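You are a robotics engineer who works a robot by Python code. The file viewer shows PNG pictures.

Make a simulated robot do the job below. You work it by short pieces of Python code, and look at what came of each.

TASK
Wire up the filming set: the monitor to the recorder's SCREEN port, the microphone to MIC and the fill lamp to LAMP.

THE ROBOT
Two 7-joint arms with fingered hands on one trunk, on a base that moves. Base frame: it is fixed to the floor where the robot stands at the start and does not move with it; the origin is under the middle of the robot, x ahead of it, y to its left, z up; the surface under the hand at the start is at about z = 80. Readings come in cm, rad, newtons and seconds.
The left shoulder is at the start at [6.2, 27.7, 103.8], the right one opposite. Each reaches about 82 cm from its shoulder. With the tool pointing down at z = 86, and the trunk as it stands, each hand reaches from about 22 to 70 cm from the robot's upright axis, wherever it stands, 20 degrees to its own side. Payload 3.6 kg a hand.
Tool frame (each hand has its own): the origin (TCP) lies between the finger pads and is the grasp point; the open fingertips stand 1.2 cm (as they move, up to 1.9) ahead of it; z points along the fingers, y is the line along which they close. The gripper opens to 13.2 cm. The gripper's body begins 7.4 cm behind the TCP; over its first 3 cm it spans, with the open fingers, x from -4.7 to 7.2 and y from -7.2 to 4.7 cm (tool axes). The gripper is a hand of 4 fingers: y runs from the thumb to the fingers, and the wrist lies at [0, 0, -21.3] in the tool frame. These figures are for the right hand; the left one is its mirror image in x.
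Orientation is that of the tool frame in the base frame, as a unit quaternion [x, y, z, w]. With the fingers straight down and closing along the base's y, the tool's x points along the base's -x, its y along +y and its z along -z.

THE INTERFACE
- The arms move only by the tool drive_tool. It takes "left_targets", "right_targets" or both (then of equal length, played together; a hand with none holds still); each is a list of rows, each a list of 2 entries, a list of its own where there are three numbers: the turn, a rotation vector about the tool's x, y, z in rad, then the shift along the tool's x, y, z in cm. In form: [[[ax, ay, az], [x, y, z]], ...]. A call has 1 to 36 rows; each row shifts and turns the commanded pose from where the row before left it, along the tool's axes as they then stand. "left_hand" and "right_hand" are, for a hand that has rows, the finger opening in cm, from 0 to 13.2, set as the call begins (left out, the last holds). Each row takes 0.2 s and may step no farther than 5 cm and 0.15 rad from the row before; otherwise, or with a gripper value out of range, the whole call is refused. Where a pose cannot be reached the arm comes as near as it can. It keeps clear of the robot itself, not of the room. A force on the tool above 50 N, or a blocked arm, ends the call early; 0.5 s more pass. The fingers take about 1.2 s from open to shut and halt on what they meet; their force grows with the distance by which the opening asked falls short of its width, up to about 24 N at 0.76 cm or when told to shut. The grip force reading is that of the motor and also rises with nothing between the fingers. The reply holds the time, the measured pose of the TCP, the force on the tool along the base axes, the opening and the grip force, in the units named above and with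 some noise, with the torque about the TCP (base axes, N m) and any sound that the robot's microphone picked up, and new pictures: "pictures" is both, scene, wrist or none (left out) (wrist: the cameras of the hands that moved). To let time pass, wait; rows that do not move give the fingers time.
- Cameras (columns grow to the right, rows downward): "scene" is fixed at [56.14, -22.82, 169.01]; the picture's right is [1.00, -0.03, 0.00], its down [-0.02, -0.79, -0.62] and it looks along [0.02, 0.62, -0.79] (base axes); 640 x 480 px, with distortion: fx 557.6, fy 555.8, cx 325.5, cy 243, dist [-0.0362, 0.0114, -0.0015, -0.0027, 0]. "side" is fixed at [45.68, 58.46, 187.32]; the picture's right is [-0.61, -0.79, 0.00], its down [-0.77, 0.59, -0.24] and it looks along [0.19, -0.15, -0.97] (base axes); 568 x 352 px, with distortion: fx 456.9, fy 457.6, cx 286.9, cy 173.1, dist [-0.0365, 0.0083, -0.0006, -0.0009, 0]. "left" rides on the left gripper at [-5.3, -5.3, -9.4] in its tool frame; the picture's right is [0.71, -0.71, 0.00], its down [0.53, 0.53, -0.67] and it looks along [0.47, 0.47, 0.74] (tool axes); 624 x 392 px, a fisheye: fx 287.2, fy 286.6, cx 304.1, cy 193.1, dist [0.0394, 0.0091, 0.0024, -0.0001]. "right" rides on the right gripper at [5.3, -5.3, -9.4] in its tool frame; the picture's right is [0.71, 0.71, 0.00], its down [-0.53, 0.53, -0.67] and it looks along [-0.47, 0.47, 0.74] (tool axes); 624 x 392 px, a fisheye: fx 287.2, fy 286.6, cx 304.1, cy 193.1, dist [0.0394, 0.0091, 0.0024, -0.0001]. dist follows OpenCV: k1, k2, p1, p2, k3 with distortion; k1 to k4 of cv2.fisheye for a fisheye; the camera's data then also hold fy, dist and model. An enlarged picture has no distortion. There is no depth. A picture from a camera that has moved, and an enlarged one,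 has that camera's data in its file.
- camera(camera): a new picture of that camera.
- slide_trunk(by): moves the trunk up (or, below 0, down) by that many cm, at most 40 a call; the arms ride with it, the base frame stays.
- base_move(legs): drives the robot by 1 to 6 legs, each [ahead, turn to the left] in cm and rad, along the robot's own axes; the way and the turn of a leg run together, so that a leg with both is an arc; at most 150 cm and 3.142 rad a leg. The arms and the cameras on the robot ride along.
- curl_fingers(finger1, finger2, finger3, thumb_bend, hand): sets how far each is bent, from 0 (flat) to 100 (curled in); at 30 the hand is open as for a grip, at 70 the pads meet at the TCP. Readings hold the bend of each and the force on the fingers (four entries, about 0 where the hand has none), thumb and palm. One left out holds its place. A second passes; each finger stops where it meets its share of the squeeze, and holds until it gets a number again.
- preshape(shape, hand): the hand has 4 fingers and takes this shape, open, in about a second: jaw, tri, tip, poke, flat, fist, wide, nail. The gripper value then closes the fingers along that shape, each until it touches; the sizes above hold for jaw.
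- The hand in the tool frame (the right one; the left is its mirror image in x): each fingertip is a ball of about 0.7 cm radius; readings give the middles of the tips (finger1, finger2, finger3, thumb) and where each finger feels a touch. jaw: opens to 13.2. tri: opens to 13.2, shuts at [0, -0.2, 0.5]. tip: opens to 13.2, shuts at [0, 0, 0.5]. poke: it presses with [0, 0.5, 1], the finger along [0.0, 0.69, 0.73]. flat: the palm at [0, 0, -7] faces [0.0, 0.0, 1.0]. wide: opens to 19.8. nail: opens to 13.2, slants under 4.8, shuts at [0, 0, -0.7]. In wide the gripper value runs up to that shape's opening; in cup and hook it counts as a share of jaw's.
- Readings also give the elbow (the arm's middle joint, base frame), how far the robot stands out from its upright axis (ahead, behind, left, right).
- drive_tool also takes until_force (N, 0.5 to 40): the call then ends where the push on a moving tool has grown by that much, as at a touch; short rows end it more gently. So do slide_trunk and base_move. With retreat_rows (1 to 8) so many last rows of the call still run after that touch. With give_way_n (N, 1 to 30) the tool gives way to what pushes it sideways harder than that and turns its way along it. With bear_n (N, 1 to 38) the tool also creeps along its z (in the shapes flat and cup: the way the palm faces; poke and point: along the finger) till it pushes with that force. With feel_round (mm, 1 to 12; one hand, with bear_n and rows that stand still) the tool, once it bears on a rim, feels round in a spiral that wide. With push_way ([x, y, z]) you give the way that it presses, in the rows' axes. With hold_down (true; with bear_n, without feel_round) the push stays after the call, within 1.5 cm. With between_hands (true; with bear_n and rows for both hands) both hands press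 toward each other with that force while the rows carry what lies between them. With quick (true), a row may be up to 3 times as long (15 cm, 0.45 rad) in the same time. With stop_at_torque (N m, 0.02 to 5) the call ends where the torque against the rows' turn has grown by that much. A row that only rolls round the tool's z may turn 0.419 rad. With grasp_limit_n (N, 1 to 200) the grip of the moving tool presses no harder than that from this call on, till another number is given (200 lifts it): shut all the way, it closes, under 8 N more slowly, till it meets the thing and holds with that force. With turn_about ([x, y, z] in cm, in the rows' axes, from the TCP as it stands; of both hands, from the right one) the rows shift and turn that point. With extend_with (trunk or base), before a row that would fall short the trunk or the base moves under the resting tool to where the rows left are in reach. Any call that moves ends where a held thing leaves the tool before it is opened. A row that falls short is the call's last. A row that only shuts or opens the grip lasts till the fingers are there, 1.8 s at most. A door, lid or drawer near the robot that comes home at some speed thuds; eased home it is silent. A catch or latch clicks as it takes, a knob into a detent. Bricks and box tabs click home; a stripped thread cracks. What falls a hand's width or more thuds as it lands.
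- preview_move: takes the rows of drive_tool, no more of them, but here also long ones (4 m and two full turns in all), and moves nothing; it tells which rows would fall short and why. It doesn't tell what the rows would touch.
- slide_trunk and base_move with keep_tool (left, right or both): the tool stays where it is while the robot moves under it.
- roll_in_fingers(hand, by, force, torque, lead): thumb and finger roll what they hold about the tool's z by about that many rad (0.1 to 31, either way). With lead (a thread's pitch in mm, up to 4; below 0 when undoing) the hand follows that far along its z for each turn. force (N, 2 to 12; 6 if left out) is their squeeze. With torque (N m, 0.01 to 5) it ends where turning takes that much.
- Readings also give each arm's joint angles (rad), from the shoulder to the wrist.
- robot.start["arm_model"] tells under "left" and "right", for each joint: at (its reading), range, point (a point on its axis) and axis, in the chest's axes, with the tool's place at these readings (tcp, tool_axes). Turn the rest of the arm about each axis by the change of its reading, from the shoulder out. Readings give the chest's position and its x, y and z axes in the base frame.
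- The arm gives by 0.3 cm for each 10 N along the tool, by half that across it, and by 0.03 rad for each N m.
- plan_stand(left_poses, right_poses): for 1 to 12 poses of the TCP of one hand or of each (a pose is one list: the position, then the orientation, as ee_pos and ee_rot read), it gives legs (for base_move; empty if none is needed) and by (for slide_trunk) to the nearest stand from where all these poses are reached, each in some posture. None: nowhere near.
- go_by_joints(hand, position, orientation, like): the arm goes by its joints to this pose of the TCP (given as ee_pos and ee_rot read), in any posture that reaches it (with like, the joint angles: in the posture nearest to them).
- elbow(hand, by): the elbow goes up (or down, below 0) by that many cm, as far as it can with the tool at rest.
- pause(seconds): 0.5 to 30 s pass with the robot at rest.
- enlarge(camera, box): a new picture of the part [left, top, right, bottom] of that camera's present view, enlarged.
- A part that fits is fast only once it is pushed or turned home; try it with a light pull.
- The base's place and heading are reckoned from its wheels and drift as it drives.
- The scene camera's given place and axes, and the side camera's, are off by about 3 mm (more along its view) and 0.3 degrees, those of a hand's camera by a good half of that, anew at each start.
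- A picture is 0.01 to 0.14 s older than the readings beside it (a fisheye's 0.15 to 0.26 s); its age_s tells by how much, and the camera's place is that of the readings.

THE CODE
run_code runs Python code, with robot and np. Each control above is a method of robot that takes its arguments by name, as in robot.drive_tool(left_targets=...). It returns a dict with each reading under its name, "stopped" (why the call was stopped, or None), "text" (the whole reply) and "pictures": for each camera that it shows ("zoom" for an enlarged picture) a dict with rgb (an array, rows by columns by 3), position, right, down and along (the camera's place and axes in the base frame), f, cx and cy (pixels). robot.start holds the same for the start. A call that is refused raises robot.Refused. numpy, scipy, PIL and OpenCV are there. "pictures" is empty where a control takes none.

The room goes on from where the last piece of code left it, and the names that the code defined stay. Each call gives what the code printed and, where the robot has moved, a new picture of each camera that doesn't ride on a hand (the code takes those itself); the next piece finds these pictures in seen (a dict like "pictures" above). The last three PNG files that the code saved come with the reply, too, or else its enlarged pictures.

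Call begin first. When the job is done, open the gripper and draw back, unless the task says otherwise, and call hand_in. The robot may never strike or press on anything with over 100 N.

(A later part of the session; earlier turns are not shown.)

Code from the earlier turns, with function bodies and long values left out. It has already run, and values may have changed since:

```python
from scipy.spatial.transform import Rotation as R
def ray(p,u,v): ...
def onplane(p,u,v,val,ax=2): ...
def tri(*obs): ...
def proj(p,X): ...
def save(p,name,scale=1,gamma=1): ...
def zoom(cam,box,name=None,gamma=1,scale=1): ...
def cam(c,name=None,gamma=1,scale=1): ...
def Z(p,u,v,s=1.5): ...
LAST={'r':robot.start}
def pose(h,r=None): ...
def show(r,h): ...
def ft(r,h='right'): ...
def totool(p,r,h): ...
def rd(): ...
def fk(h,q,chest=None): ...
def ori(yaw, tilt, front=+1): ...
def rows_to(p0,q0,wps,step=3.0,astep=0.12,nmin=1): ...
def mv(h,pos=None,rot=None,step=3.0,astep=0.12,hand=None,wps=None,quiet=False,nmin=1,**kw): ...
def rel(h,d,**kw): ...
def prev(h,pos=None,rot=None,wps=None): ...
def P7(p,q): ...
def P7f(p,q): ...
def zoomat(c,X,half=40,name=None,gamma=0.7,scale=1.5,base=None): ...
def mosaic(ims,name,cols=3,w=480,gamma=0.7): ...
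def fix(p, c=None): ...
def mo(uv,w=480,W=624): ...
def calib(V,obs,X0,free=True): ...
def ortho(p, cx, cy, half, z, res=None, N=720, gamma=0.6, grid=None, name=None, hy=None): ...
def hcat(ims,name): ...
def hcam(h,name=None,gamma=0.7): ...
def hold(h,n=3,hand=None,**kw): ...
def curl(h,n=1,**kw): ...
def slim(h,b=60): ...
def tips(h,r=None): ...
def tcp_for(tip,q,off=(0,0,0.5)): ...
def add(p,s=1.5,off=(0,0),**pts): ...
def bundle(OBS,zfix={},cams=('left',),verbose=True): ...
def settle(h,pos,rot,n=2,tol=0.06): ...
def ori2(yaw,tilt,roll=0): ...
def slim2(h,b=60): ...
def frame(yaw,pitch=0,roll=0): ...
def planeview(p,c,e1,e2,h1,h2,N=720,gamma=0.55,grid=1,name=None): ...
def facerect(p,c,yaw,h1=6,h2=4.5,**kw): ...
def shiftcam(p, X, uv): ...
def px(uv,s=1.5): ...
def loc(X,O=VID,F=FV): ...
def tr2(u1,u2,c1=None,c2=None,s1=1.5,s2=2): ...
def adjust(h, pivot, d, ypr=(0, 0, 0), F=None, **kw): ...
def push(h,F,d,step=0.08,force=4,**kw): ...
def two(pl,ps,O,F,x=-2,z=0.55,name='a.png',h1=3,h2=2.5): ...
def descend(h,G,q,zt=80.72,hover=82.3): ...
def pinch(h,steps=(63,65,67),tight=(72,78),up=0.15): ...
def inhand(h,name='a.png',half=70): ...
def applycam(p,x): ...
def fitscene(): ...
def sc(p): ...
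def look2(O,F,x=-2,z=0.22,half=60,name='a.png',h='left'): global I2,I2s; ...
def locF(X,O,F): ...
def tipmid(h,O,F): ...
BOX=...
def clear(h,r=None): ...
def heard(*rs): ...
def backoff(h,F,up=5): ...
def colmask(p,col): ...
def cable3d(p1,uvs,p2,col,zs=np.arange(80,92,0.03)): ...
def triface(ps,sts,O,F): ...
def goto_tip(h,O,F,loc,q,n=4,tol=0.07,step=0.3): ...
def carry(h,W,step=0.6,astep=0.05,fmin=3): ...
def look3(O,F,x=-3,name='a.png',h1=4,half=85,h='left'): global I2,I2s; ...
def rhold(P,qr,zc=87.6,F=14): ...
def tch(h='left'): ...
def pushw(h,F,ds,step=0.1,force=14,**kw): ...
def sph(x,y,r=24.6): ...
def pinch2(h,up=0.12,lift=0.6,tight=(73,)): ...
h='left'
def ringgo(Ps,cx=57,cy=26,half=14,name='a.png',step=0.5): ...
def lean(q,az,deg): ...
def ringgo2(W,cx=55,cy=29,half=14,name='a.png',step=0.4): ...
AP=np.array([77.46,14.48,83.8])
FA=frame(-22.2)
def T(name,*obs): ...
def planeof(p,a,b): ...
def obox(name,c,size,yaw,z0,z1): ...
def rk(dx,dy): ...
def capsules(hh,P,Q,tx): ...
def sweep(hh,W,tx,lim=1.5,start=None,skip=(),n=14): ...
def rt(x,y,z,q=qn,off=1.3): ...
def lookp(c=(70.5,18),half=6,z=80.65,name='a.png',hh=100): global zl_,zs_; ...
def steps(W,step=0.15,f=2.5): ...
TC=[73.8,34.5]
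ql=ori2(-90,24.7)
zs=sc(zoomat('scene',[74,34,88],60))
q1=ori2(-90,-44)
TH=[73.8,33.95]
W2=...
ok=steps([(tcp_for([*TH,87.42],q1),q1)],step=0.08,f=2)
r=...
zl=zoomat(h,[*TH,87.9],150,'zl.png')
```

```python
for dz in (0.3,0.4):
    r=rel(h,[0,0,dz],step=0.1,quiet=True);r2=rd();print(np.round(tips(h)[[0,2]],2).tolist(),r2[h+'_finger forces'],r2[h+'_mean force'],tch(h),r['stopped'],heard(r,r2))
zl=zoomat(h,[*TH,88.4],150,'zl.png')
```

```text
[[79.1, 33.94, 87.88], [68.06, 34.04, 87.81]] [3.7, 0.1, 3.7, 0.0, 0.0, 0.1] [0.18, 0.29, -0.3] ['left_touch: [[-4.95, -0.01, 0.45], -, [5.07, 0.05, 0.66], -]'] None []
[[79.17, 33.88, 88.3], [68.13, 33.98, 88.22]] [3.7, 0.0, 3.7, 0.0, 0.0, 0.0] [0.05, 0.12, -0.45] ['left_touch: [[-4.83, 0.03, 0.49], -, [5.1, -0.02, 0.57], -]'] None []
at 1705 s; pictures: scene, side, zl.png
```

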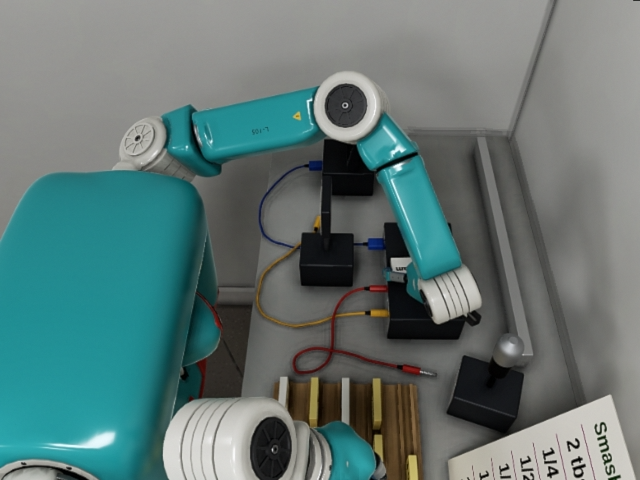

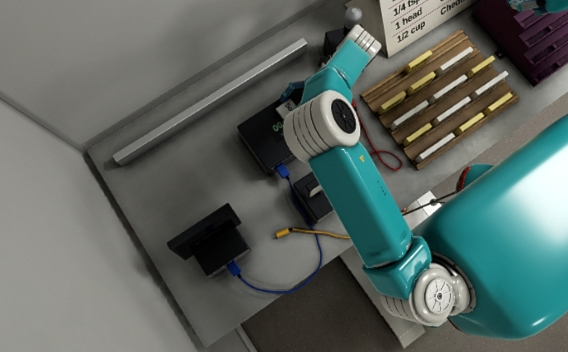

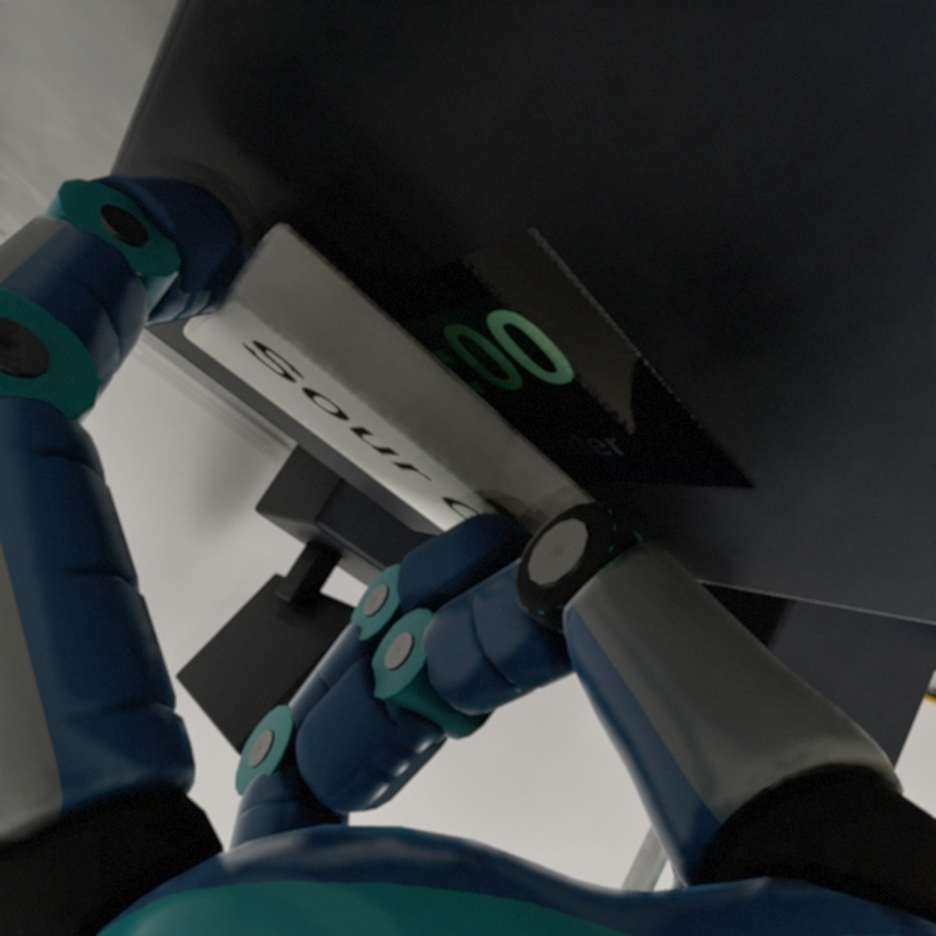

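```python
W3=[(tcp_for([*TH,z],ori2(-90,t)),ori2(-90,t)) for z,t in ((89.2,-40),(90.2,-18),(90.7,10),(90.8,43))]
ok=carry(h,W3,step=0.3,astep=0.04,fmin=2);print(tch(h))
zs=sc(zoomat('scene',[74,34,89],55,'z.png'));zl=zoomat(h,[76,34,88.5],150,'zl.png');zd=zoomat('side',[74,34,89],48,'zd.png')
```

```text
[73.8 33.8 89.8] [3.6, 0.0, 3.6] [-5.4, -0.09, 0.5] [0.48, 0.29, -0.44] []
   clear ['fore-mic:5.4', 'wrist-mic:3.8', 'hand-mic:4.9']
[73.6 33.8 90.6] [3.7, 0.1, 3.7] [-5.4, -0.09, 0.5] [-0.02, 0.38, -0.98] []
   clear []
[74.  34.  91.3] [3.7, 0.0, 3.7] [-5.4, -0.09, 0.5] [-0.09, -0.04, -0.88] []
   clear []
[74.  34.3 91.2] [3.7, 0.1, 3.8] [-5.4, -0.09, 0.5] [-0.01, 0.13, -0.94] []
   clear []
['left_touch: [[-4.96, 0.03, 0.53], -, [5.12, -0.02, 0.57], -]']
at 1717 s; pictures: scene, side, z.png, zl.png, zd.png
```

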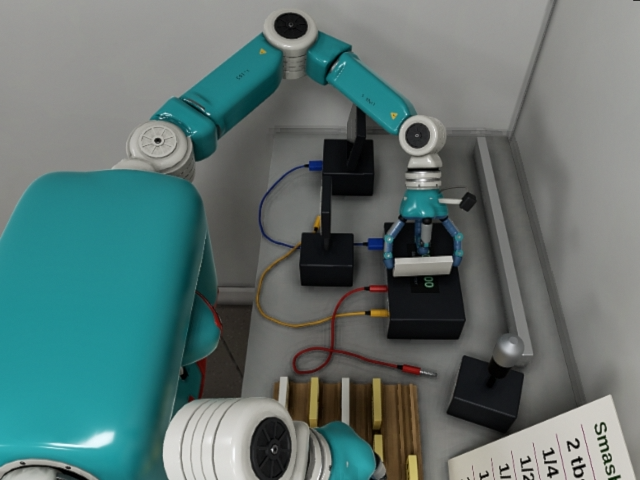

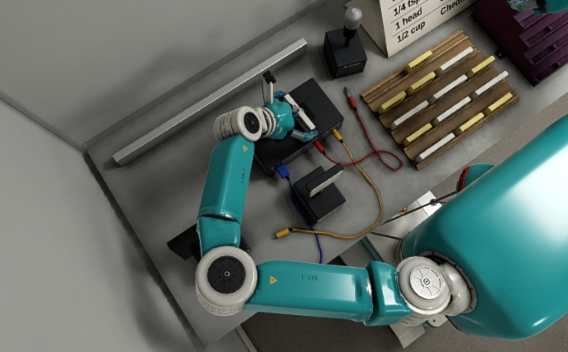

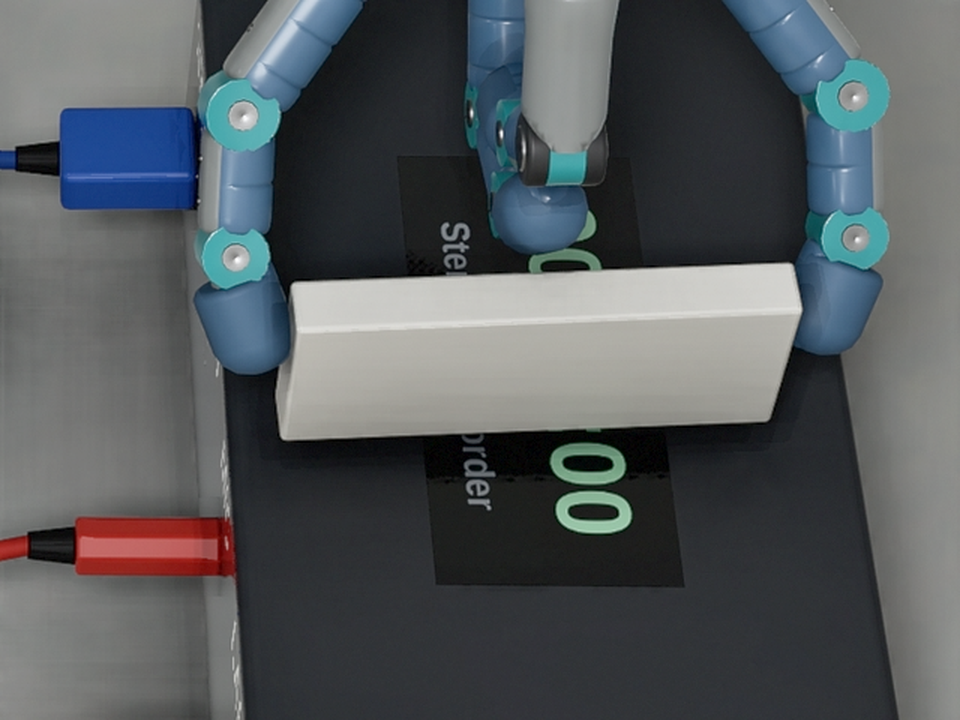

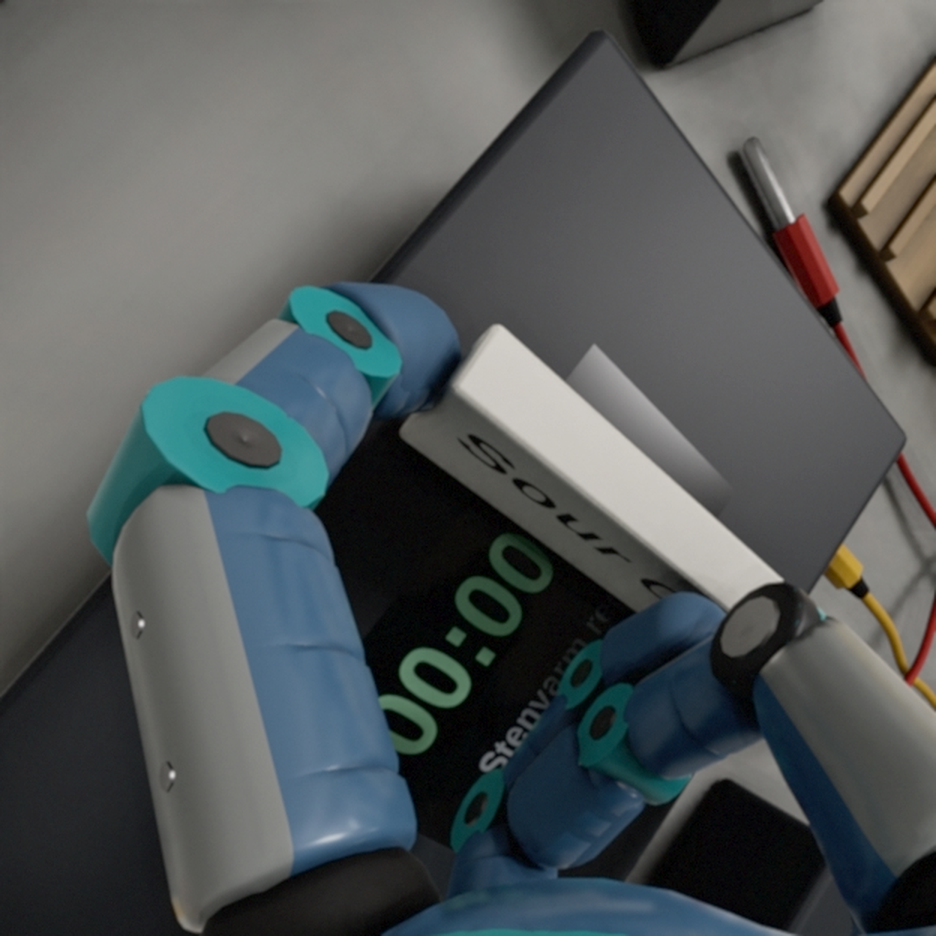

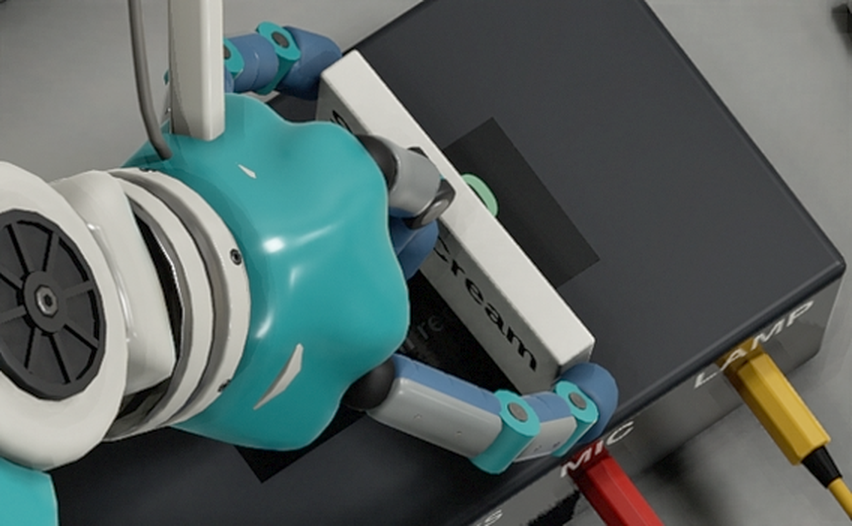

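```python
from scipy.optimize import least_squares
TS=np.array([10.0,1.18,4.2])
def fittile(obs,c0,yaw0,size=TS):
    def f(x):
        Q=R.from_euler('ZYX',x[3:6],degrees=True);e=[]
        for p,s,(u,v) in obs:
            X=x[:3]+Q.apply(np.array(s)*size/2);o,d=ray(p,u/1.5,v/1.5);w=X-o;e+=list(w-d*(w@d))
        return np.array(e)
    s=least_squares(f,[*c0,yaw0,0,0]);print('centre',np.round(s.x[:3],2),'yaw,pitch(y),roll(x)',np.round(s.x[3:],1),'rms',round(float(np.sqrt((s.fun**2).mean())),3));return s.x
fl=fix(zl)
x=fittile([(zs,(-1,1,1),(293,282)),(zs,(-1,-1,1),(297,333)),(zs,(1,1,1),(795,264)),(zs,(1,-1,1),(802,312)),(zs,(-1,-1,-1),(281,440)),(zs,(1,-1,-1),(772,421)),(fl,(1,-1,1),(497,323)),(fl,(1,1,1),(450,388)),(fl,(1,1,-1),(399,431))],[74,33.6,90],0)
print(tips(h)[[0,2]])
```

```text
centre [73.82 33.64 89.83] yaw,pitch(y),roll(x) [ 0.7 -0.5  3.4] rms 0.071
[[79.351 33.918 90.874]
 [68.441 33.986 90.716]]
at 1717 s; pictures: none, as the robot has not moved
```

```python
q3=ori2(-90,46.3)
ok=steps([(tcp_for([*TH,90.3],q3),q3)],step=0.15,f=2.5)
ok=steps([(tcp_for([*TH,89.5],q3),q3)],step=0.06,f=2.0);print(LAST['r'][h+'_mean force'])
for i in range(3):
    if LAST['r'][h+'_mean force'][2]>0.6: break
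    r=rel(h,[0,0,-0.08],nmin=2,quiet=True);rd();print(np.round(tips(h)[[0,2]],2).tolist(),LAST['r'][h+'_mean force'])
zs=sc(zoomat('scene',[74,34,89],55,'z.png'))
```

```text
[[79.01, 33.83, 90.36], [68.1, 33.87, 90.16]] [0.18, -0.28, -0.74] [3.7, 0.1, 3.7]  []
t=1722.2 left pos [73.79 34.31 89.98] z [-0.005 -0.722 -0.691] y [ 0.002  0.691 -0.723] F [0.8, -0.1, 2.1] w 5.82 g 3.8 elb [51.67, 66.79, 112.7] stop stopped in row 13 (left hand): the force on the tool changed by as much as was asked; the commanded pose now lies on the row's line, as far along as the tool got
[[79.19, 33.86, 89.69], [68.28, 33.98, 89.57]] [0.67, -0.12, 1.45] [3.9, 0.0, 3.4] stopped in row 13 (left hand): the force on the to []
[0.67, -0.12, 1.45]
at 1723 s; pictures: scene, side, z.png
```

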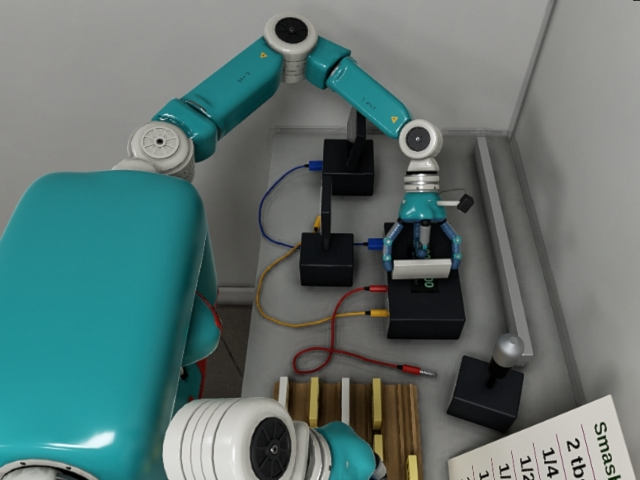

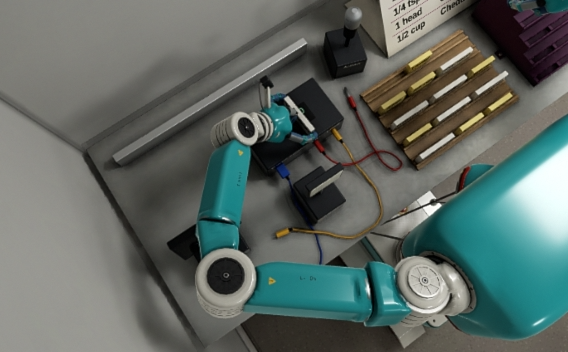

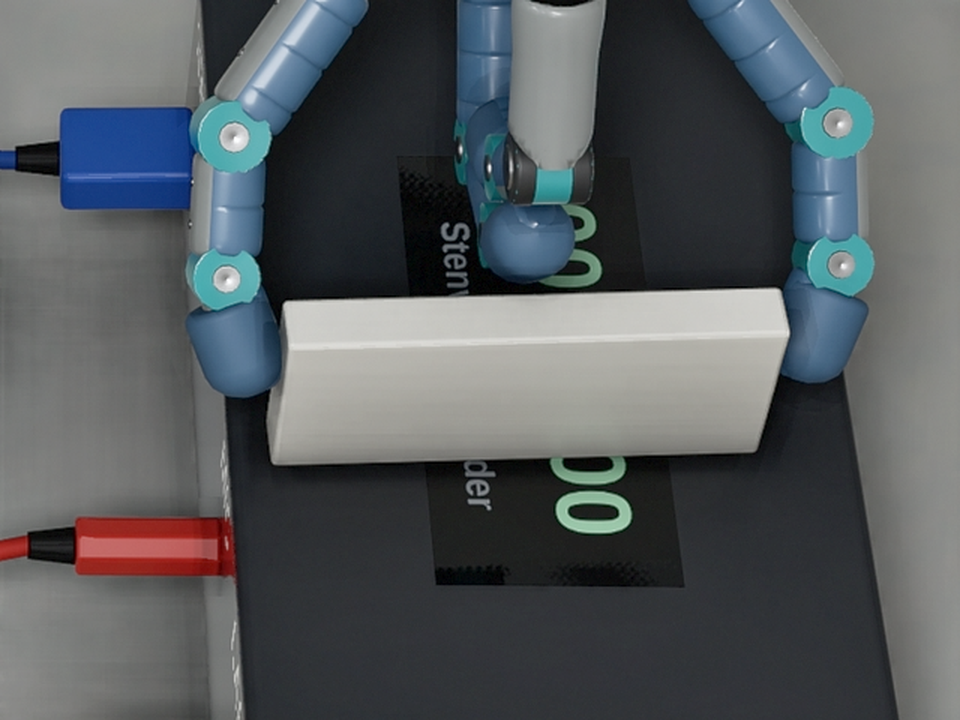

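```python
r=curl(h,1,finger1=39.5,finger3=39.5);print(heard(r));r=curl(h,1,finger1=35,finger3=35);print(heard(r),r[h+'_finger forces'])
ok=steps([(tcp_for([73.8,36,92.5],q3),q3),(tcp_for([73.8,36,97],ori2(-85,30)),ori2(-85,30))],step=0.5,f=3)
obox('tile',(73.8,33.6),(10,1.2),0,86.7,91);BOX['tile']=([68.8,33,86.7],[78.8,34.2,91])
curl(h,3,finger1=63,finger3=63);ft(LAST['r'],h)
qp=ori2(-17,7)
r=mv(h,tcp_for([71,19,96],qp),qp,step=1.2,astep=0.08,until_force=3,quiet=True);clear(h)
zs=sc(zoomat('scene',[74,28,86],80,'z.png'))
Gp=[71.15,18.9]
sweep(h,[(tcp_for([*Gp,82.4],qp),qp),(tcp_for([*Gp,80.85],qp),qp)],1.85,lim=2)
```

```text
[]
[] [0.0, 0.1, 0.0, 0.1, 0.1, 0.0]
[[80.33, 36.08, 92.7], [67.38, 36.1, 92.7]] [-0.27, 0.2, 0.07] [0.0, 0.0, 0.0]  []
[[80.12, 36.55, 96.81], [67.23, 35.31, 96.83]] [0.31, 0.13, 0.04] [0.0, 0.0, 0.0]  []
fingers [[-1.88, -0.03, 0.52], [-0.03, -0.48, -2.2], [1.86, 0.0, 0.44], [-0.03, 2.26, -3.76]] [63.0, 87.0, 63.0, 100.0] 3.78 [0.1, 0.0, 0.0, 0.0, 0.1, 0.0] 0.1
   clear []
sweep ['w0:proxL-recorder 0.64', 'w0:tipR-railR 0.82', 'w0:tipR-rack 1.29', 'w0:tipR-railF 1.32', 'w1:proxL-recorder 0.64', 'w1:tipR-rack 0.16', 'w1:tipR-railR -0.20', 'w1:tipR-railF 0.40']
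at 1741 s; pictures: scene, side, z.png
```

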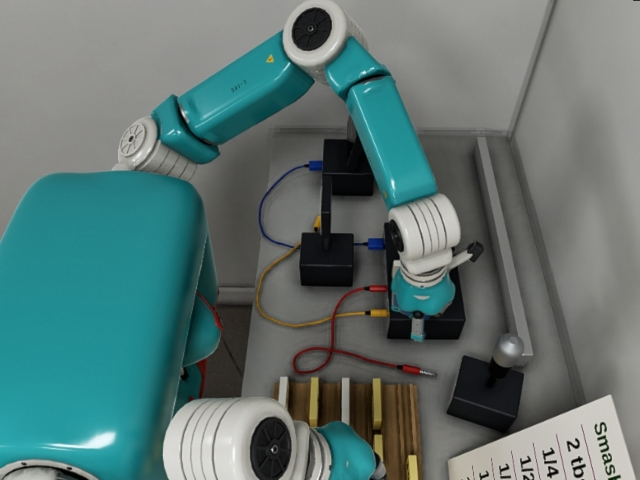

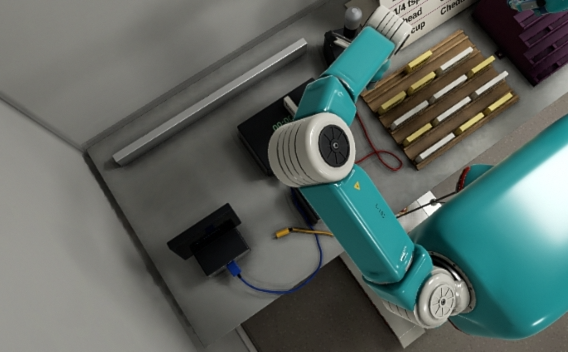

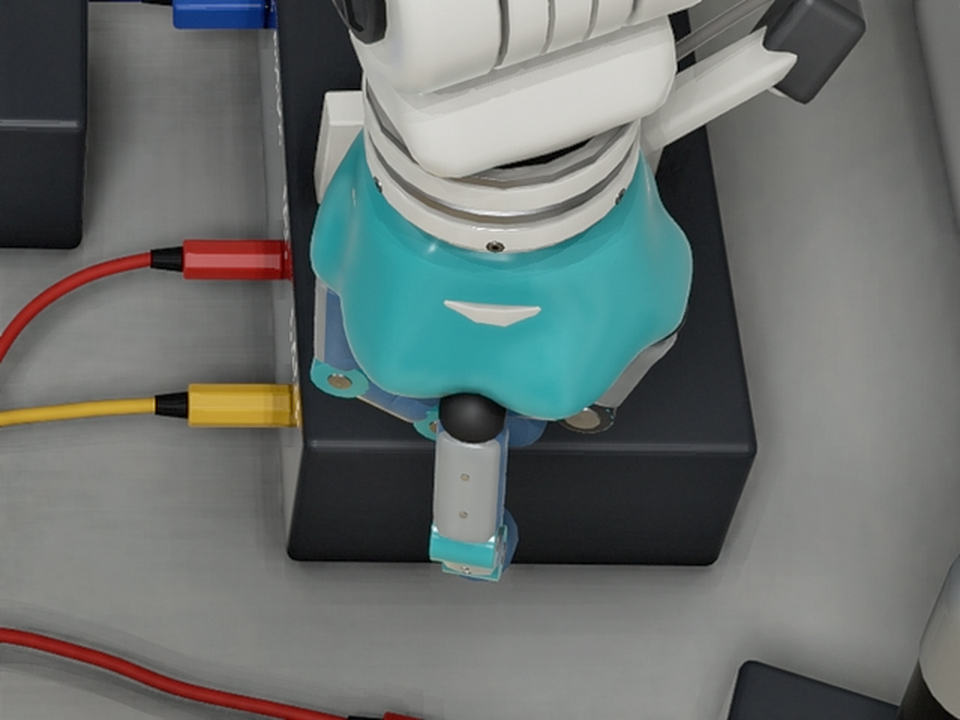

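```python
curl(h,1,finger1=64.5,finger3=64.5);ft(LAST['r'],h)
ok=steps([(tcp_for([Gp[0],Gp[1],88],qp),qp)],step=0.8,f=3);clear(h)
ok=steps([(tcp_for([Gp[0],Gp[1],82.6],qp),qp)],step=0.4,f=2.5);clear(h)
settle(h,tcp_for([*Gp,82.5],qp),qp);print(tips(h)[[0,2]])
lookp(c=(72,18.5),half=5,hh=80)
```

```text
fingers [[-1.7, 0.0, 0.52], [-0.03, -0.48, -2.2], [1.65, -0.01, 0.6], [-0.07, 2.33, -3.92]] [64.0, 87.0, 64.0, 100.0] 3.75 [0.1, 0.0, 0.0, 0.1, 0.0, 0.1] 0.0
[[71.72, 20.55, 87.87], [70.77, 17.34, 87.78]] [0.5, -0.41, -0.14] [0.0, 0.0, 0.0]  []
   clear []
[[71.52, 20.44, 82.6], [70.56, 17.23, 82.53]] [-0.04, -0.02, 0.16] [0.0, 0.0, 0.0]  []
   clear []
t=1752.8 left pos [71.06 18.98 83.  ] z [ 0.109 -0.026 -0.994] y [-0.95   0.293 -0.112] F [0.0, -0.6, 0.3] w 3.73 g 0.0 elb [61.03, 42.45, 120.48] stop None
[[71.616 20.591 82.495]
 [70.65  17.384 82.394]]
at 1753 s; pictures: scene, side, a.png
```

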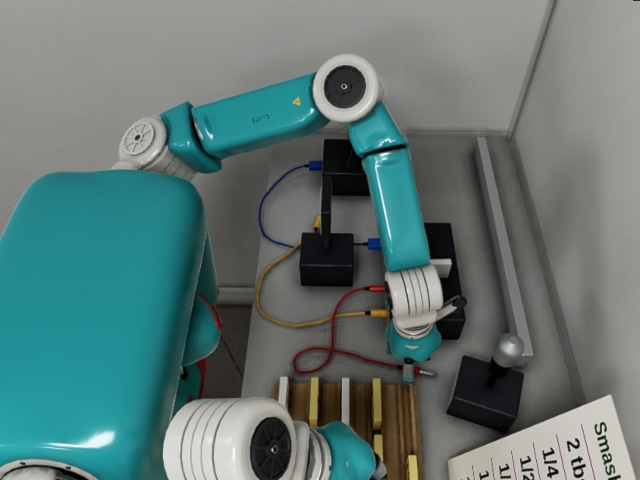

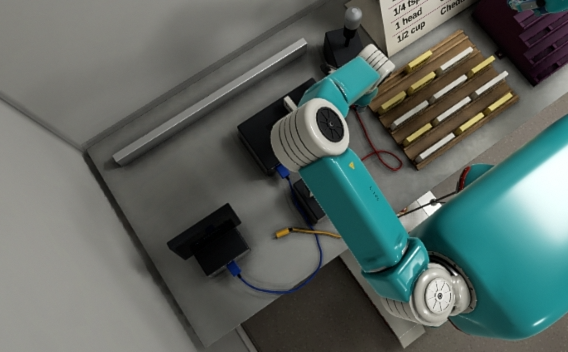

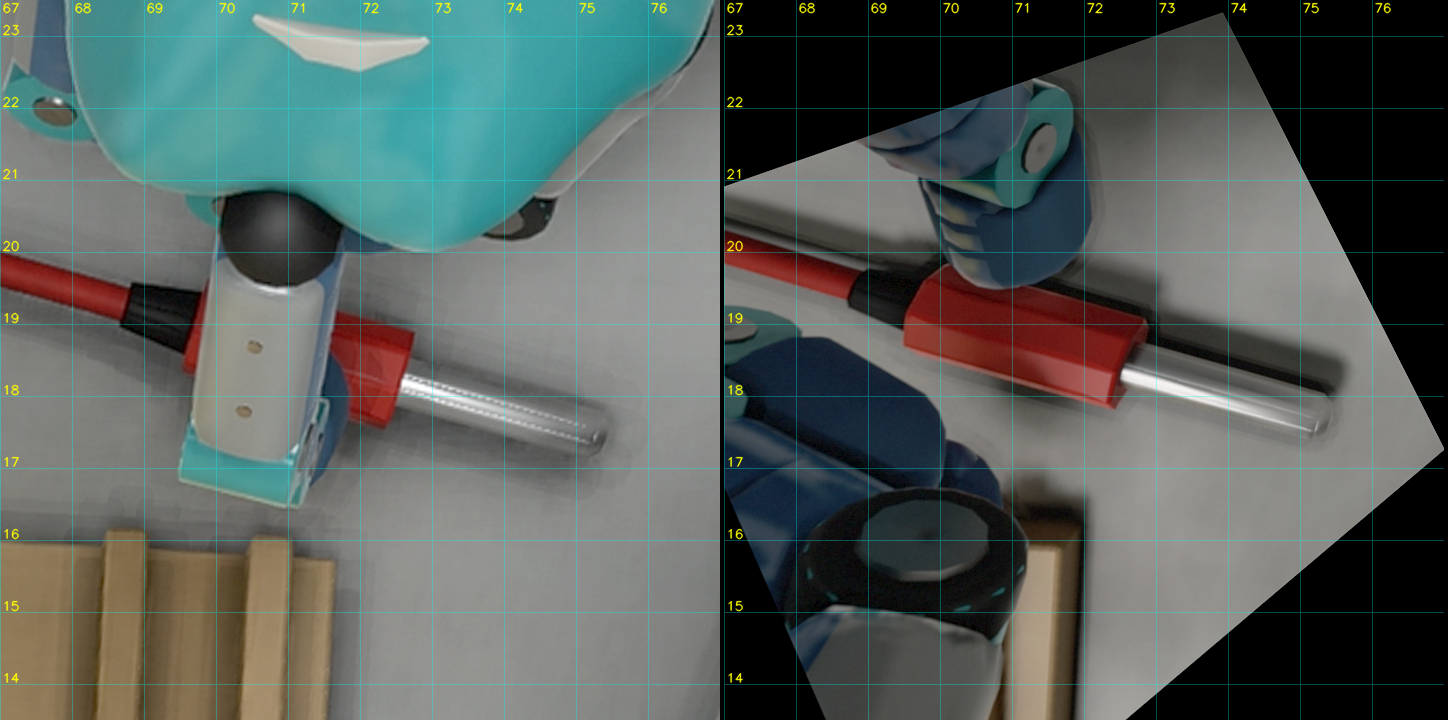

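```python
qp=ori2(-15,7);Gp=[71.1,18.92]
settle(h,tcp_for([*Gp,82.2],qp),qp)
r=mv(h,tcp_for([*Gp,80.85],qp),qp,step=0.15,until_force=2,quiet=True);rd();show(LAST['r'],h);print(tips(h)[[0,2]],tch(h))
pinch2(h)
r=rel(h,[0,0,1.5],step=0.4,quiet=True)
r=curl(h,1,finger1=76,finger3=76);rd();ft(LAST['r'],h);print(tch(h))
qa=ori2(-22.2,7)
Wp=[(tcp_for(AP+FA.apply([-7,1.0,0.7]),qa),qa),(tcp_for(AP+FA.apply([-5.8,0,0.45]),qa),qa)]
sweep(h,Wp+[(tcp_for(AP+FA.apply([-1.6,0,0.45]),qa),qa)],1.0,lim=2.5)
inhand(h,'a.png',90)
```

```text
t=1755.2 left pos [71.11 18.95 82.54] z [ 0.115 -0.032 -0.993] y [-0.96   0.254 -0.12 ] F [-0.2, 0.5, 0.0] w 3.73 g 0.1 elb [61.15, 42.39, 120.51] stop None
t=1757.8 left pos [70.82 18.95 81.33] z [ 0.122 -0.034 -0.992] y [-0.959  0.253 -0.127] F [-1.2, 0.1, 1.5] w 3.73 g 0.5 elb [61.09, 41.93, 119.64] stop None
[[71.318 20.576 80.811]
 [70.471 17.417 80.826]] ['left_touch: [-, -, [3.09, -0.33, 0.16], -]']
65 [-1.49, -0.04, 0.55] [1.29, -0.09, 0.53] [0.0, 0.0, 0.0] [-0.5, 0.1, 0.0] []
67 [-1.21, 0.06, 0.61] [1.21, 0.03, 0.43] [1.6, 0.0, 1.5] [-0.1, 0.4, -0.4] ['left_touch: [[-0.64, -0.04, 0.66], -, [0.62, 0.0, 0.56], -]']
68 [-1.11, -0.03, 0.75] [1.18, -0.02, 0.69] [3.0, 0.0, 3.2] [-1.0, -1.4, 3.7] ['left_touch: [[-0.61, 0.0, 0.78], -, [0.7, 0.13, 0.87], -]']
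69 [-1.09, 0.05, 0.62] [1.02, 0.05, 0.53] [4.5, 0.0, 4.8] [-0.1, -0.2, 2.3] ['left_touch: [[-0.56, 0.01, 0.72], -, [0.65, 0.05, 0.73], -]']
70 [-1.12, -0.01, 0.72] [1.13, -0.04, 0.68] [5.3, 0.1, 5.1] [0.0, -0.1, 3.5] ['left_touch: [[-0.72, 0.04, 0.88], -, [0.64, -0.02, 0.78], -]']
73 [-1.18, -0.01, 0.56] [1.05, 0.02, 0.66] [5.6, 0.1, 5.7] [0.0, 0.6, 0.0] ['left_touch: [[-0.62, 0.05, 0.69], -, [0.6, -0.01, 0.68], -]']
fingers [[-0.96, 0.03, 0.58], [0.04, -0.53, -2.19], [1.05, 0.02, 0.66], [0.02, 2.4, -3.81]] [68.0, 87.0, 67.0, 100.0] 3.59 [6.9, 0.1, 7.0, 0.0, 0.0, 0.0] 7.4
['left_touch: [[-0.64, -0.01, 0.74], -, [0.7, -0.05, 0.67], -]']
sweep ['w0:proxL-recorder 1.17', 'w0:tipR-rack 2.38', 'w0:tipR-railR 1.96', 'w0:tipR-railF 2.33', 'w1:tipR-railR 2.23', 'w2:tipR-railR 2.23', 'w2:f2-micbase 0.49', 'w2:body-michead 1.00', 'w2:th-micstem 2.29']
at 1771 s; pictures: scene, side, a.png
```

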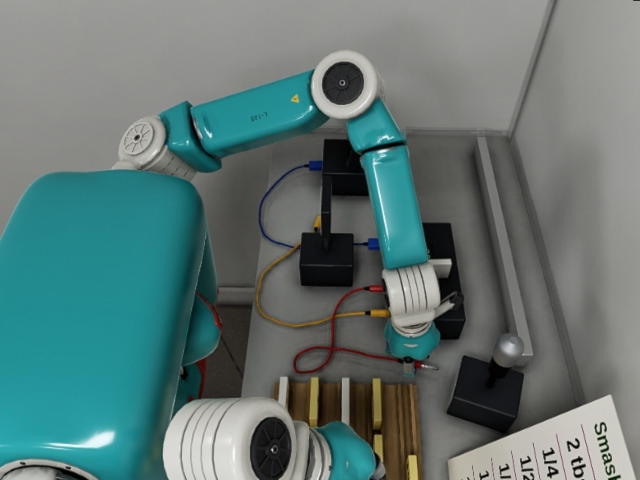

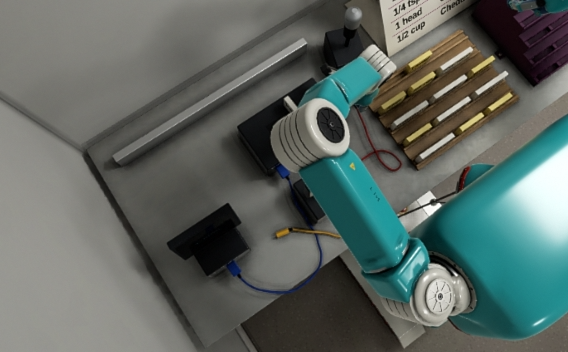

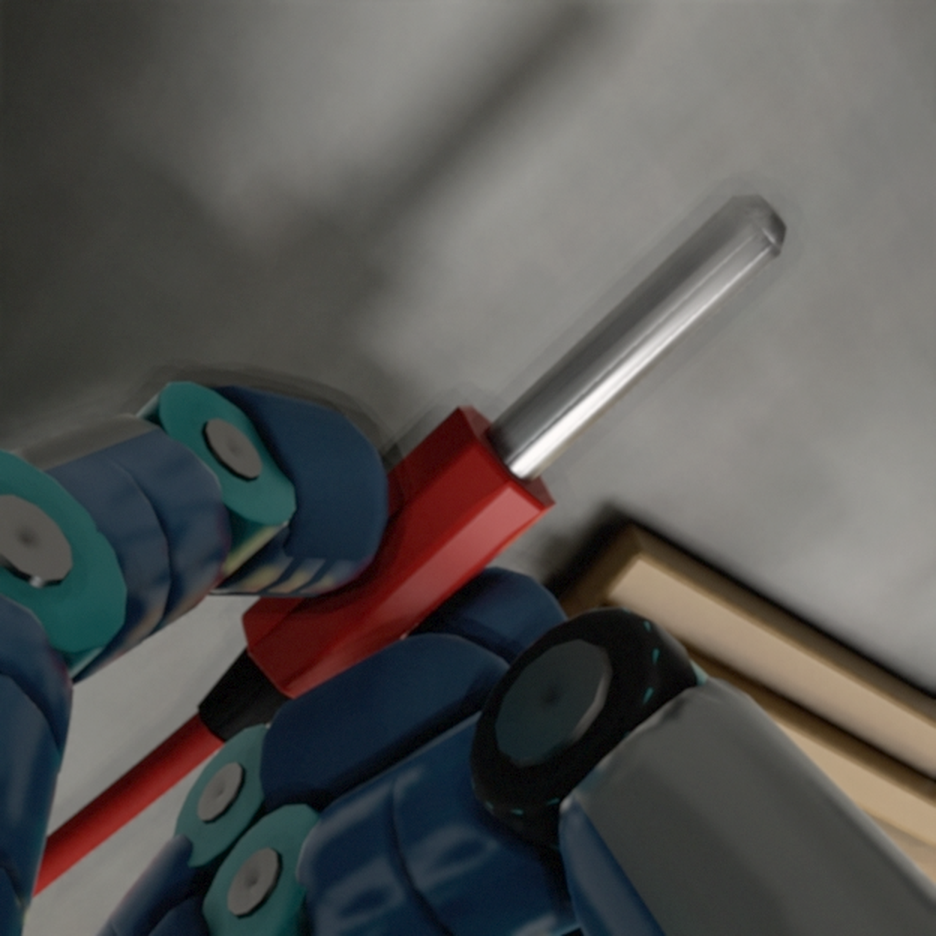

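```python
wA=(tcp_for(AP+FA.apply([-8.0,1.0,1.2]),ori2(-22.2,12)),ori2(-22.2,12))
sweep(h,[wA,Wp[1]],1.0,lim=2.5)
ok=carry(h,[wA],step=0.4)
PA1=zoomat(h,AP+FA.apply([-0.5,0,0]),70)
ok=carry(h,[Wp[1]],step=0.3)
goto_tip(h,AP,FA,[-5.6,0,0.45],qa)
PA2=zoomat(h,AP+FA.apply([-1.0,0,0]),70,'zl.png')
hcat([facerect(PA1,AP,-22.2,h1=4.5,h2=3.5,grid=0.5),facerect(PA2,AP,-22.2,h1=4.5,h2=3.5,grid=0.5)],'a.png')
print(locF(fix(PA1)['position'],AP,FA),locF(fix(PA2)['position'],AP,FA),LAST['r'][h+'_finger forces'])
```

```text
sweep ['w0:proxL-recorder 1.17', 'w0:tipR-rack 2.38', 'w0:tipR-railR 1.96', 'w0:tipR-railF 2.33', 'w1:proxL-recorder 2.43', 'w1:tipR-railR 2.23']
[70.5 18.4 85.5] [6.9, 0.0, 6.8] [-0.96, 0.03, 0.58] [0.3, 0.33, -0.27] []
   clear []
[71.9 16.6 84.7] [6.9, 0.1, 6.8] [-0.96, 0.03, 0.58] [-0.1, 0.24, -0.3] []
   clear ['hand-mic:4.8', 'cam-mic:3.7']
tip at [-5.48   0.081  0.614] tries 4
[-4.877  6.214 11.867] [-1.486  5.377 10.957] [6.8, 0.1, 6.9, 0.0, 0.1, 0.0]
at 1782 s; pictures: scene, side, zl.png, a.png
```

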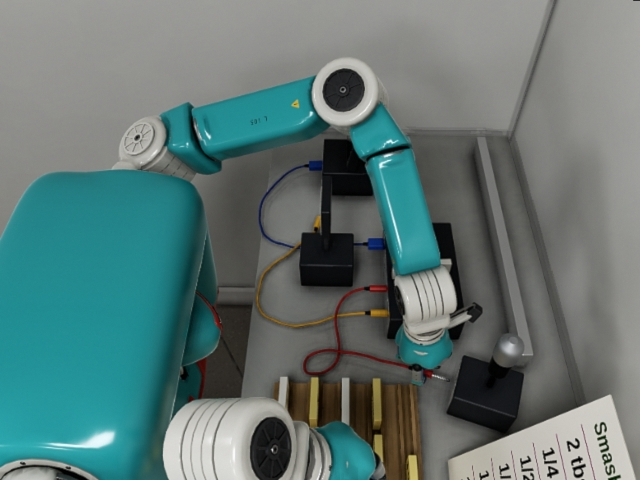

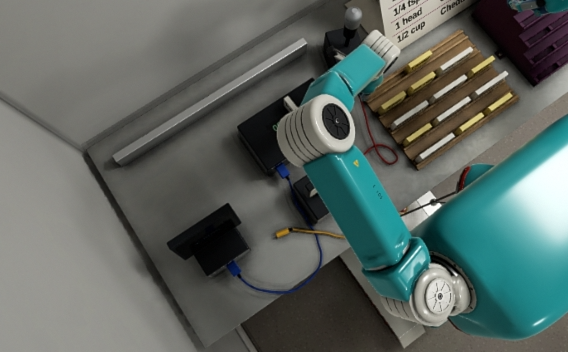

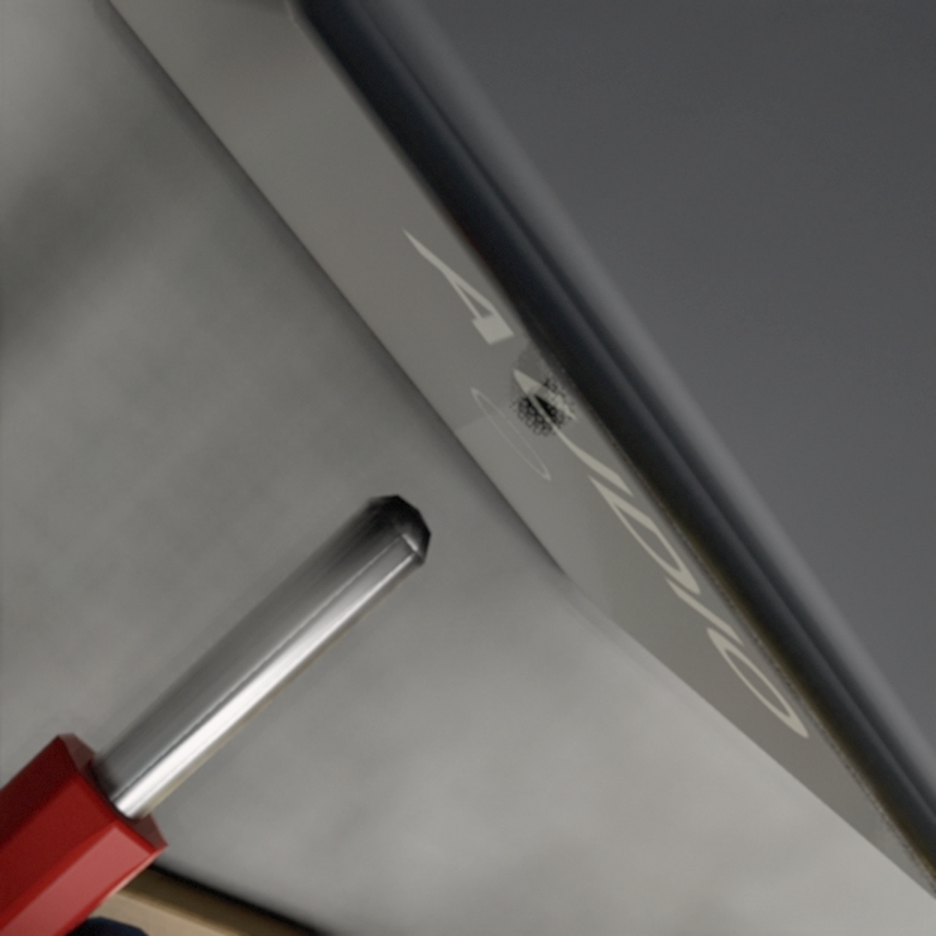

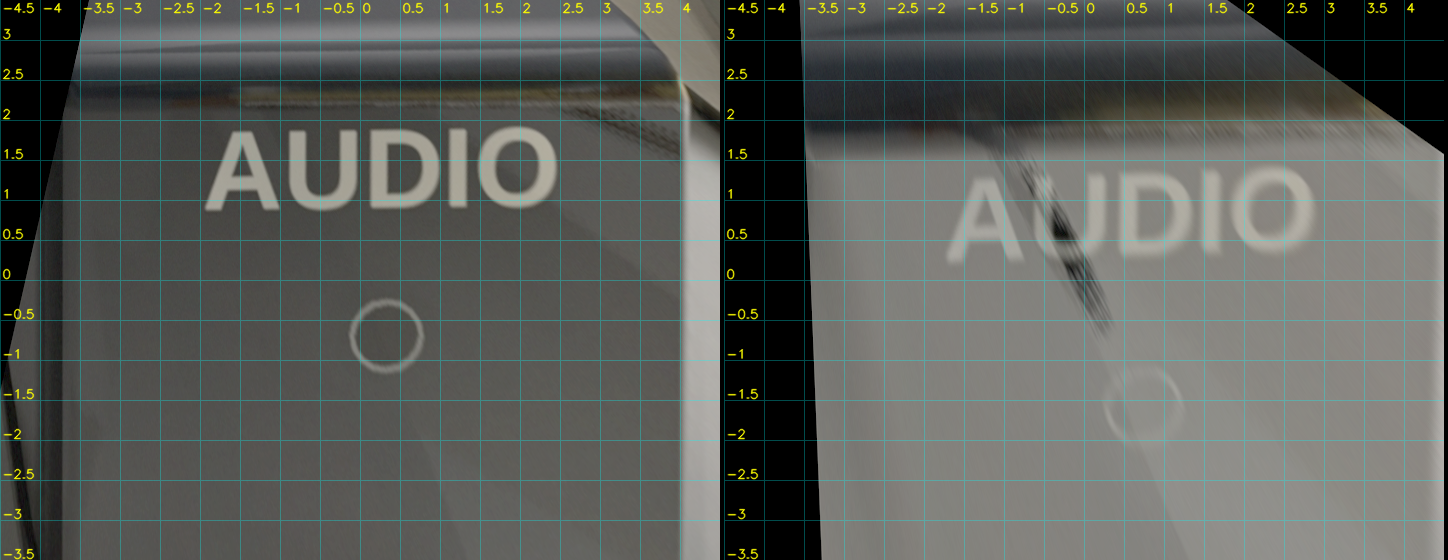

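```python
X=triface([PA1,PA2],[(0.33,-0.70),(0.73,-1.57)],AP,FA)
AP2=X.copy()
zs=sc(zoomat('scene',AP2+FA.apply([-2,0,0]),53,'z.png'))
look3(AP2,FA,x=-2.5)
```

```text
local [-0.149 -0.123 -0.315] [0.0, 0.0] [77.275 14.423 83.485]
tips [-5.341  0.159  0.807]
at 1782 s; pictures: z.png, a.png
```

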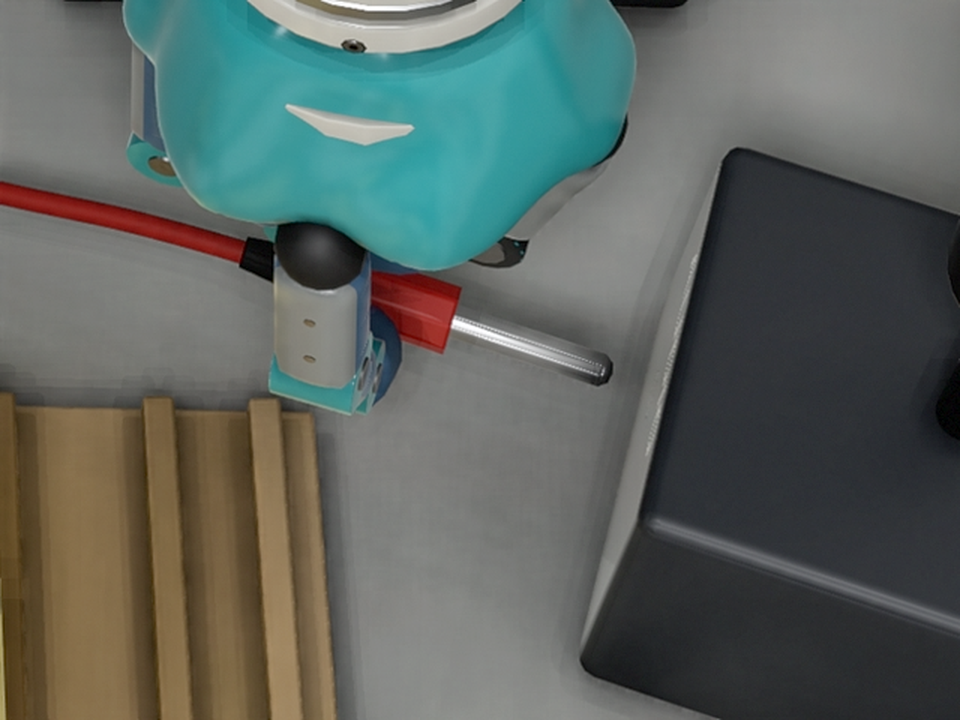

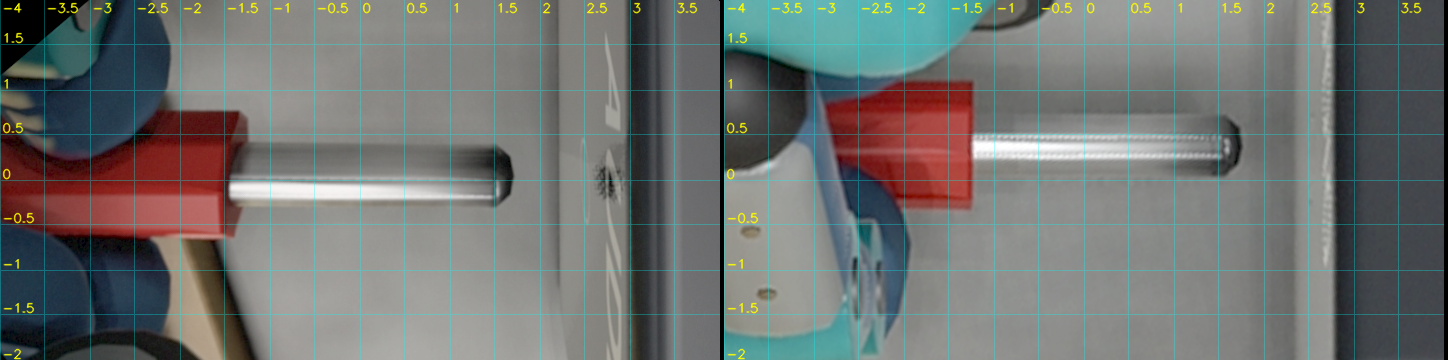

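```python
def tm(): return tipmid(h,AP2,FA)
goto_tip(h,AP2,FA,locF(pose(h)[0]+pose(h)[1].apply([0,0,0.5]),AP2,FA)+np.array([0.45,-0.29,-0.47]),qa,n=5,tol=0.05,step=0.2)
look3(AP2,FA,x=-2.0,h1=3,half=60)
```

```text
tip at [-4.645  0.117  0.339] tries 5
tips [-4.654  0.072  0.217]
at 1790 s; pictures: scene, side, a.png
```

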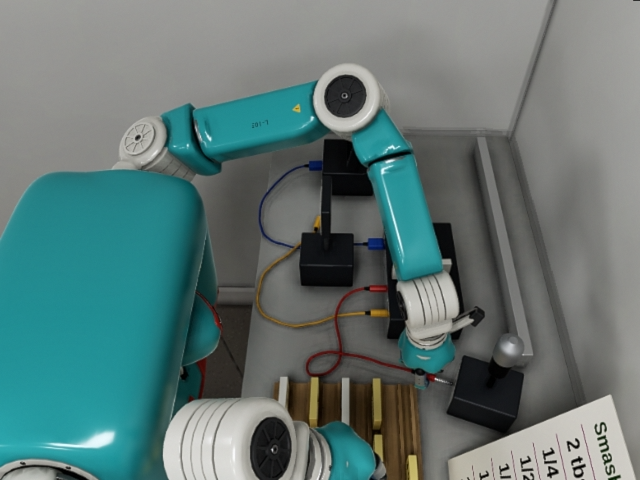

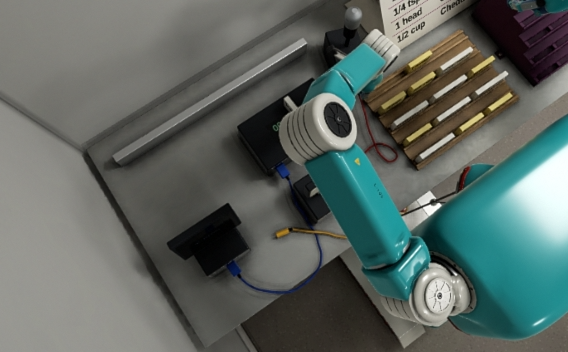

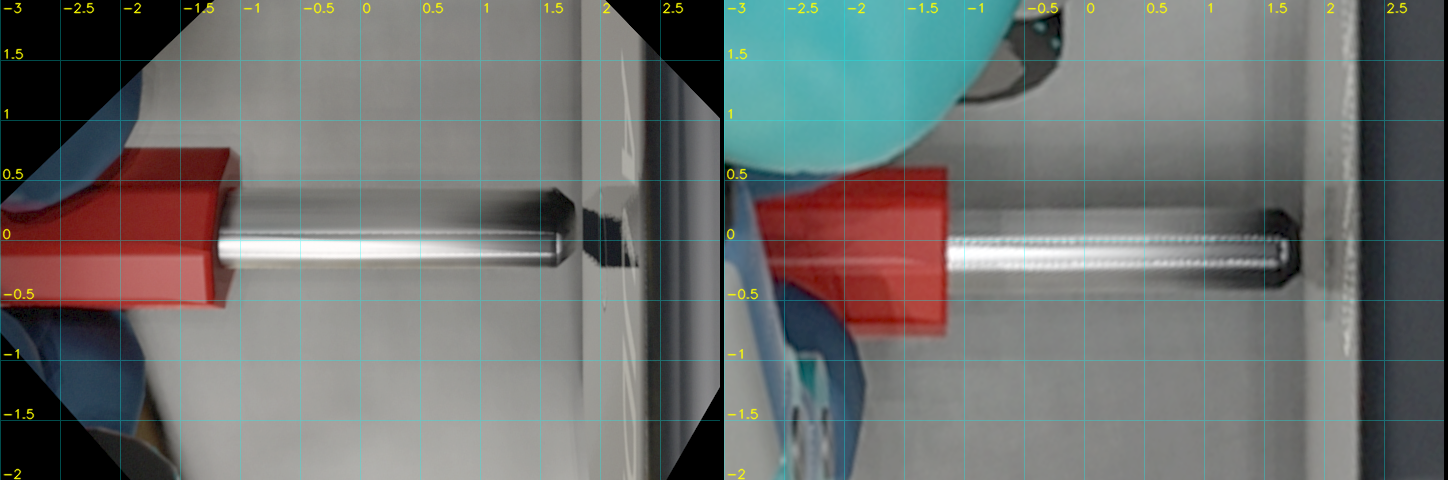

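```python
zs=sc(zoomat('scene',AP2+FA.apply([0,0,0.5]),53))
a=planeview(zs,AP2,FA.apply([1,0,0]),FA.apply([0,1,0]),1.5,5.5,N=260,grid=0.5,gamma=0.8)
b=facerect(zs,AP2,-22.2,h1=5,h2=4.5,grid=0.5,gamma=0.9)
hcat([a,b],'a.png');print(locF(zs['position'],AP2,FA))
```

```text
[ -5.618 -42.576  84.806]
at 1790 s; pictures: a.png
```

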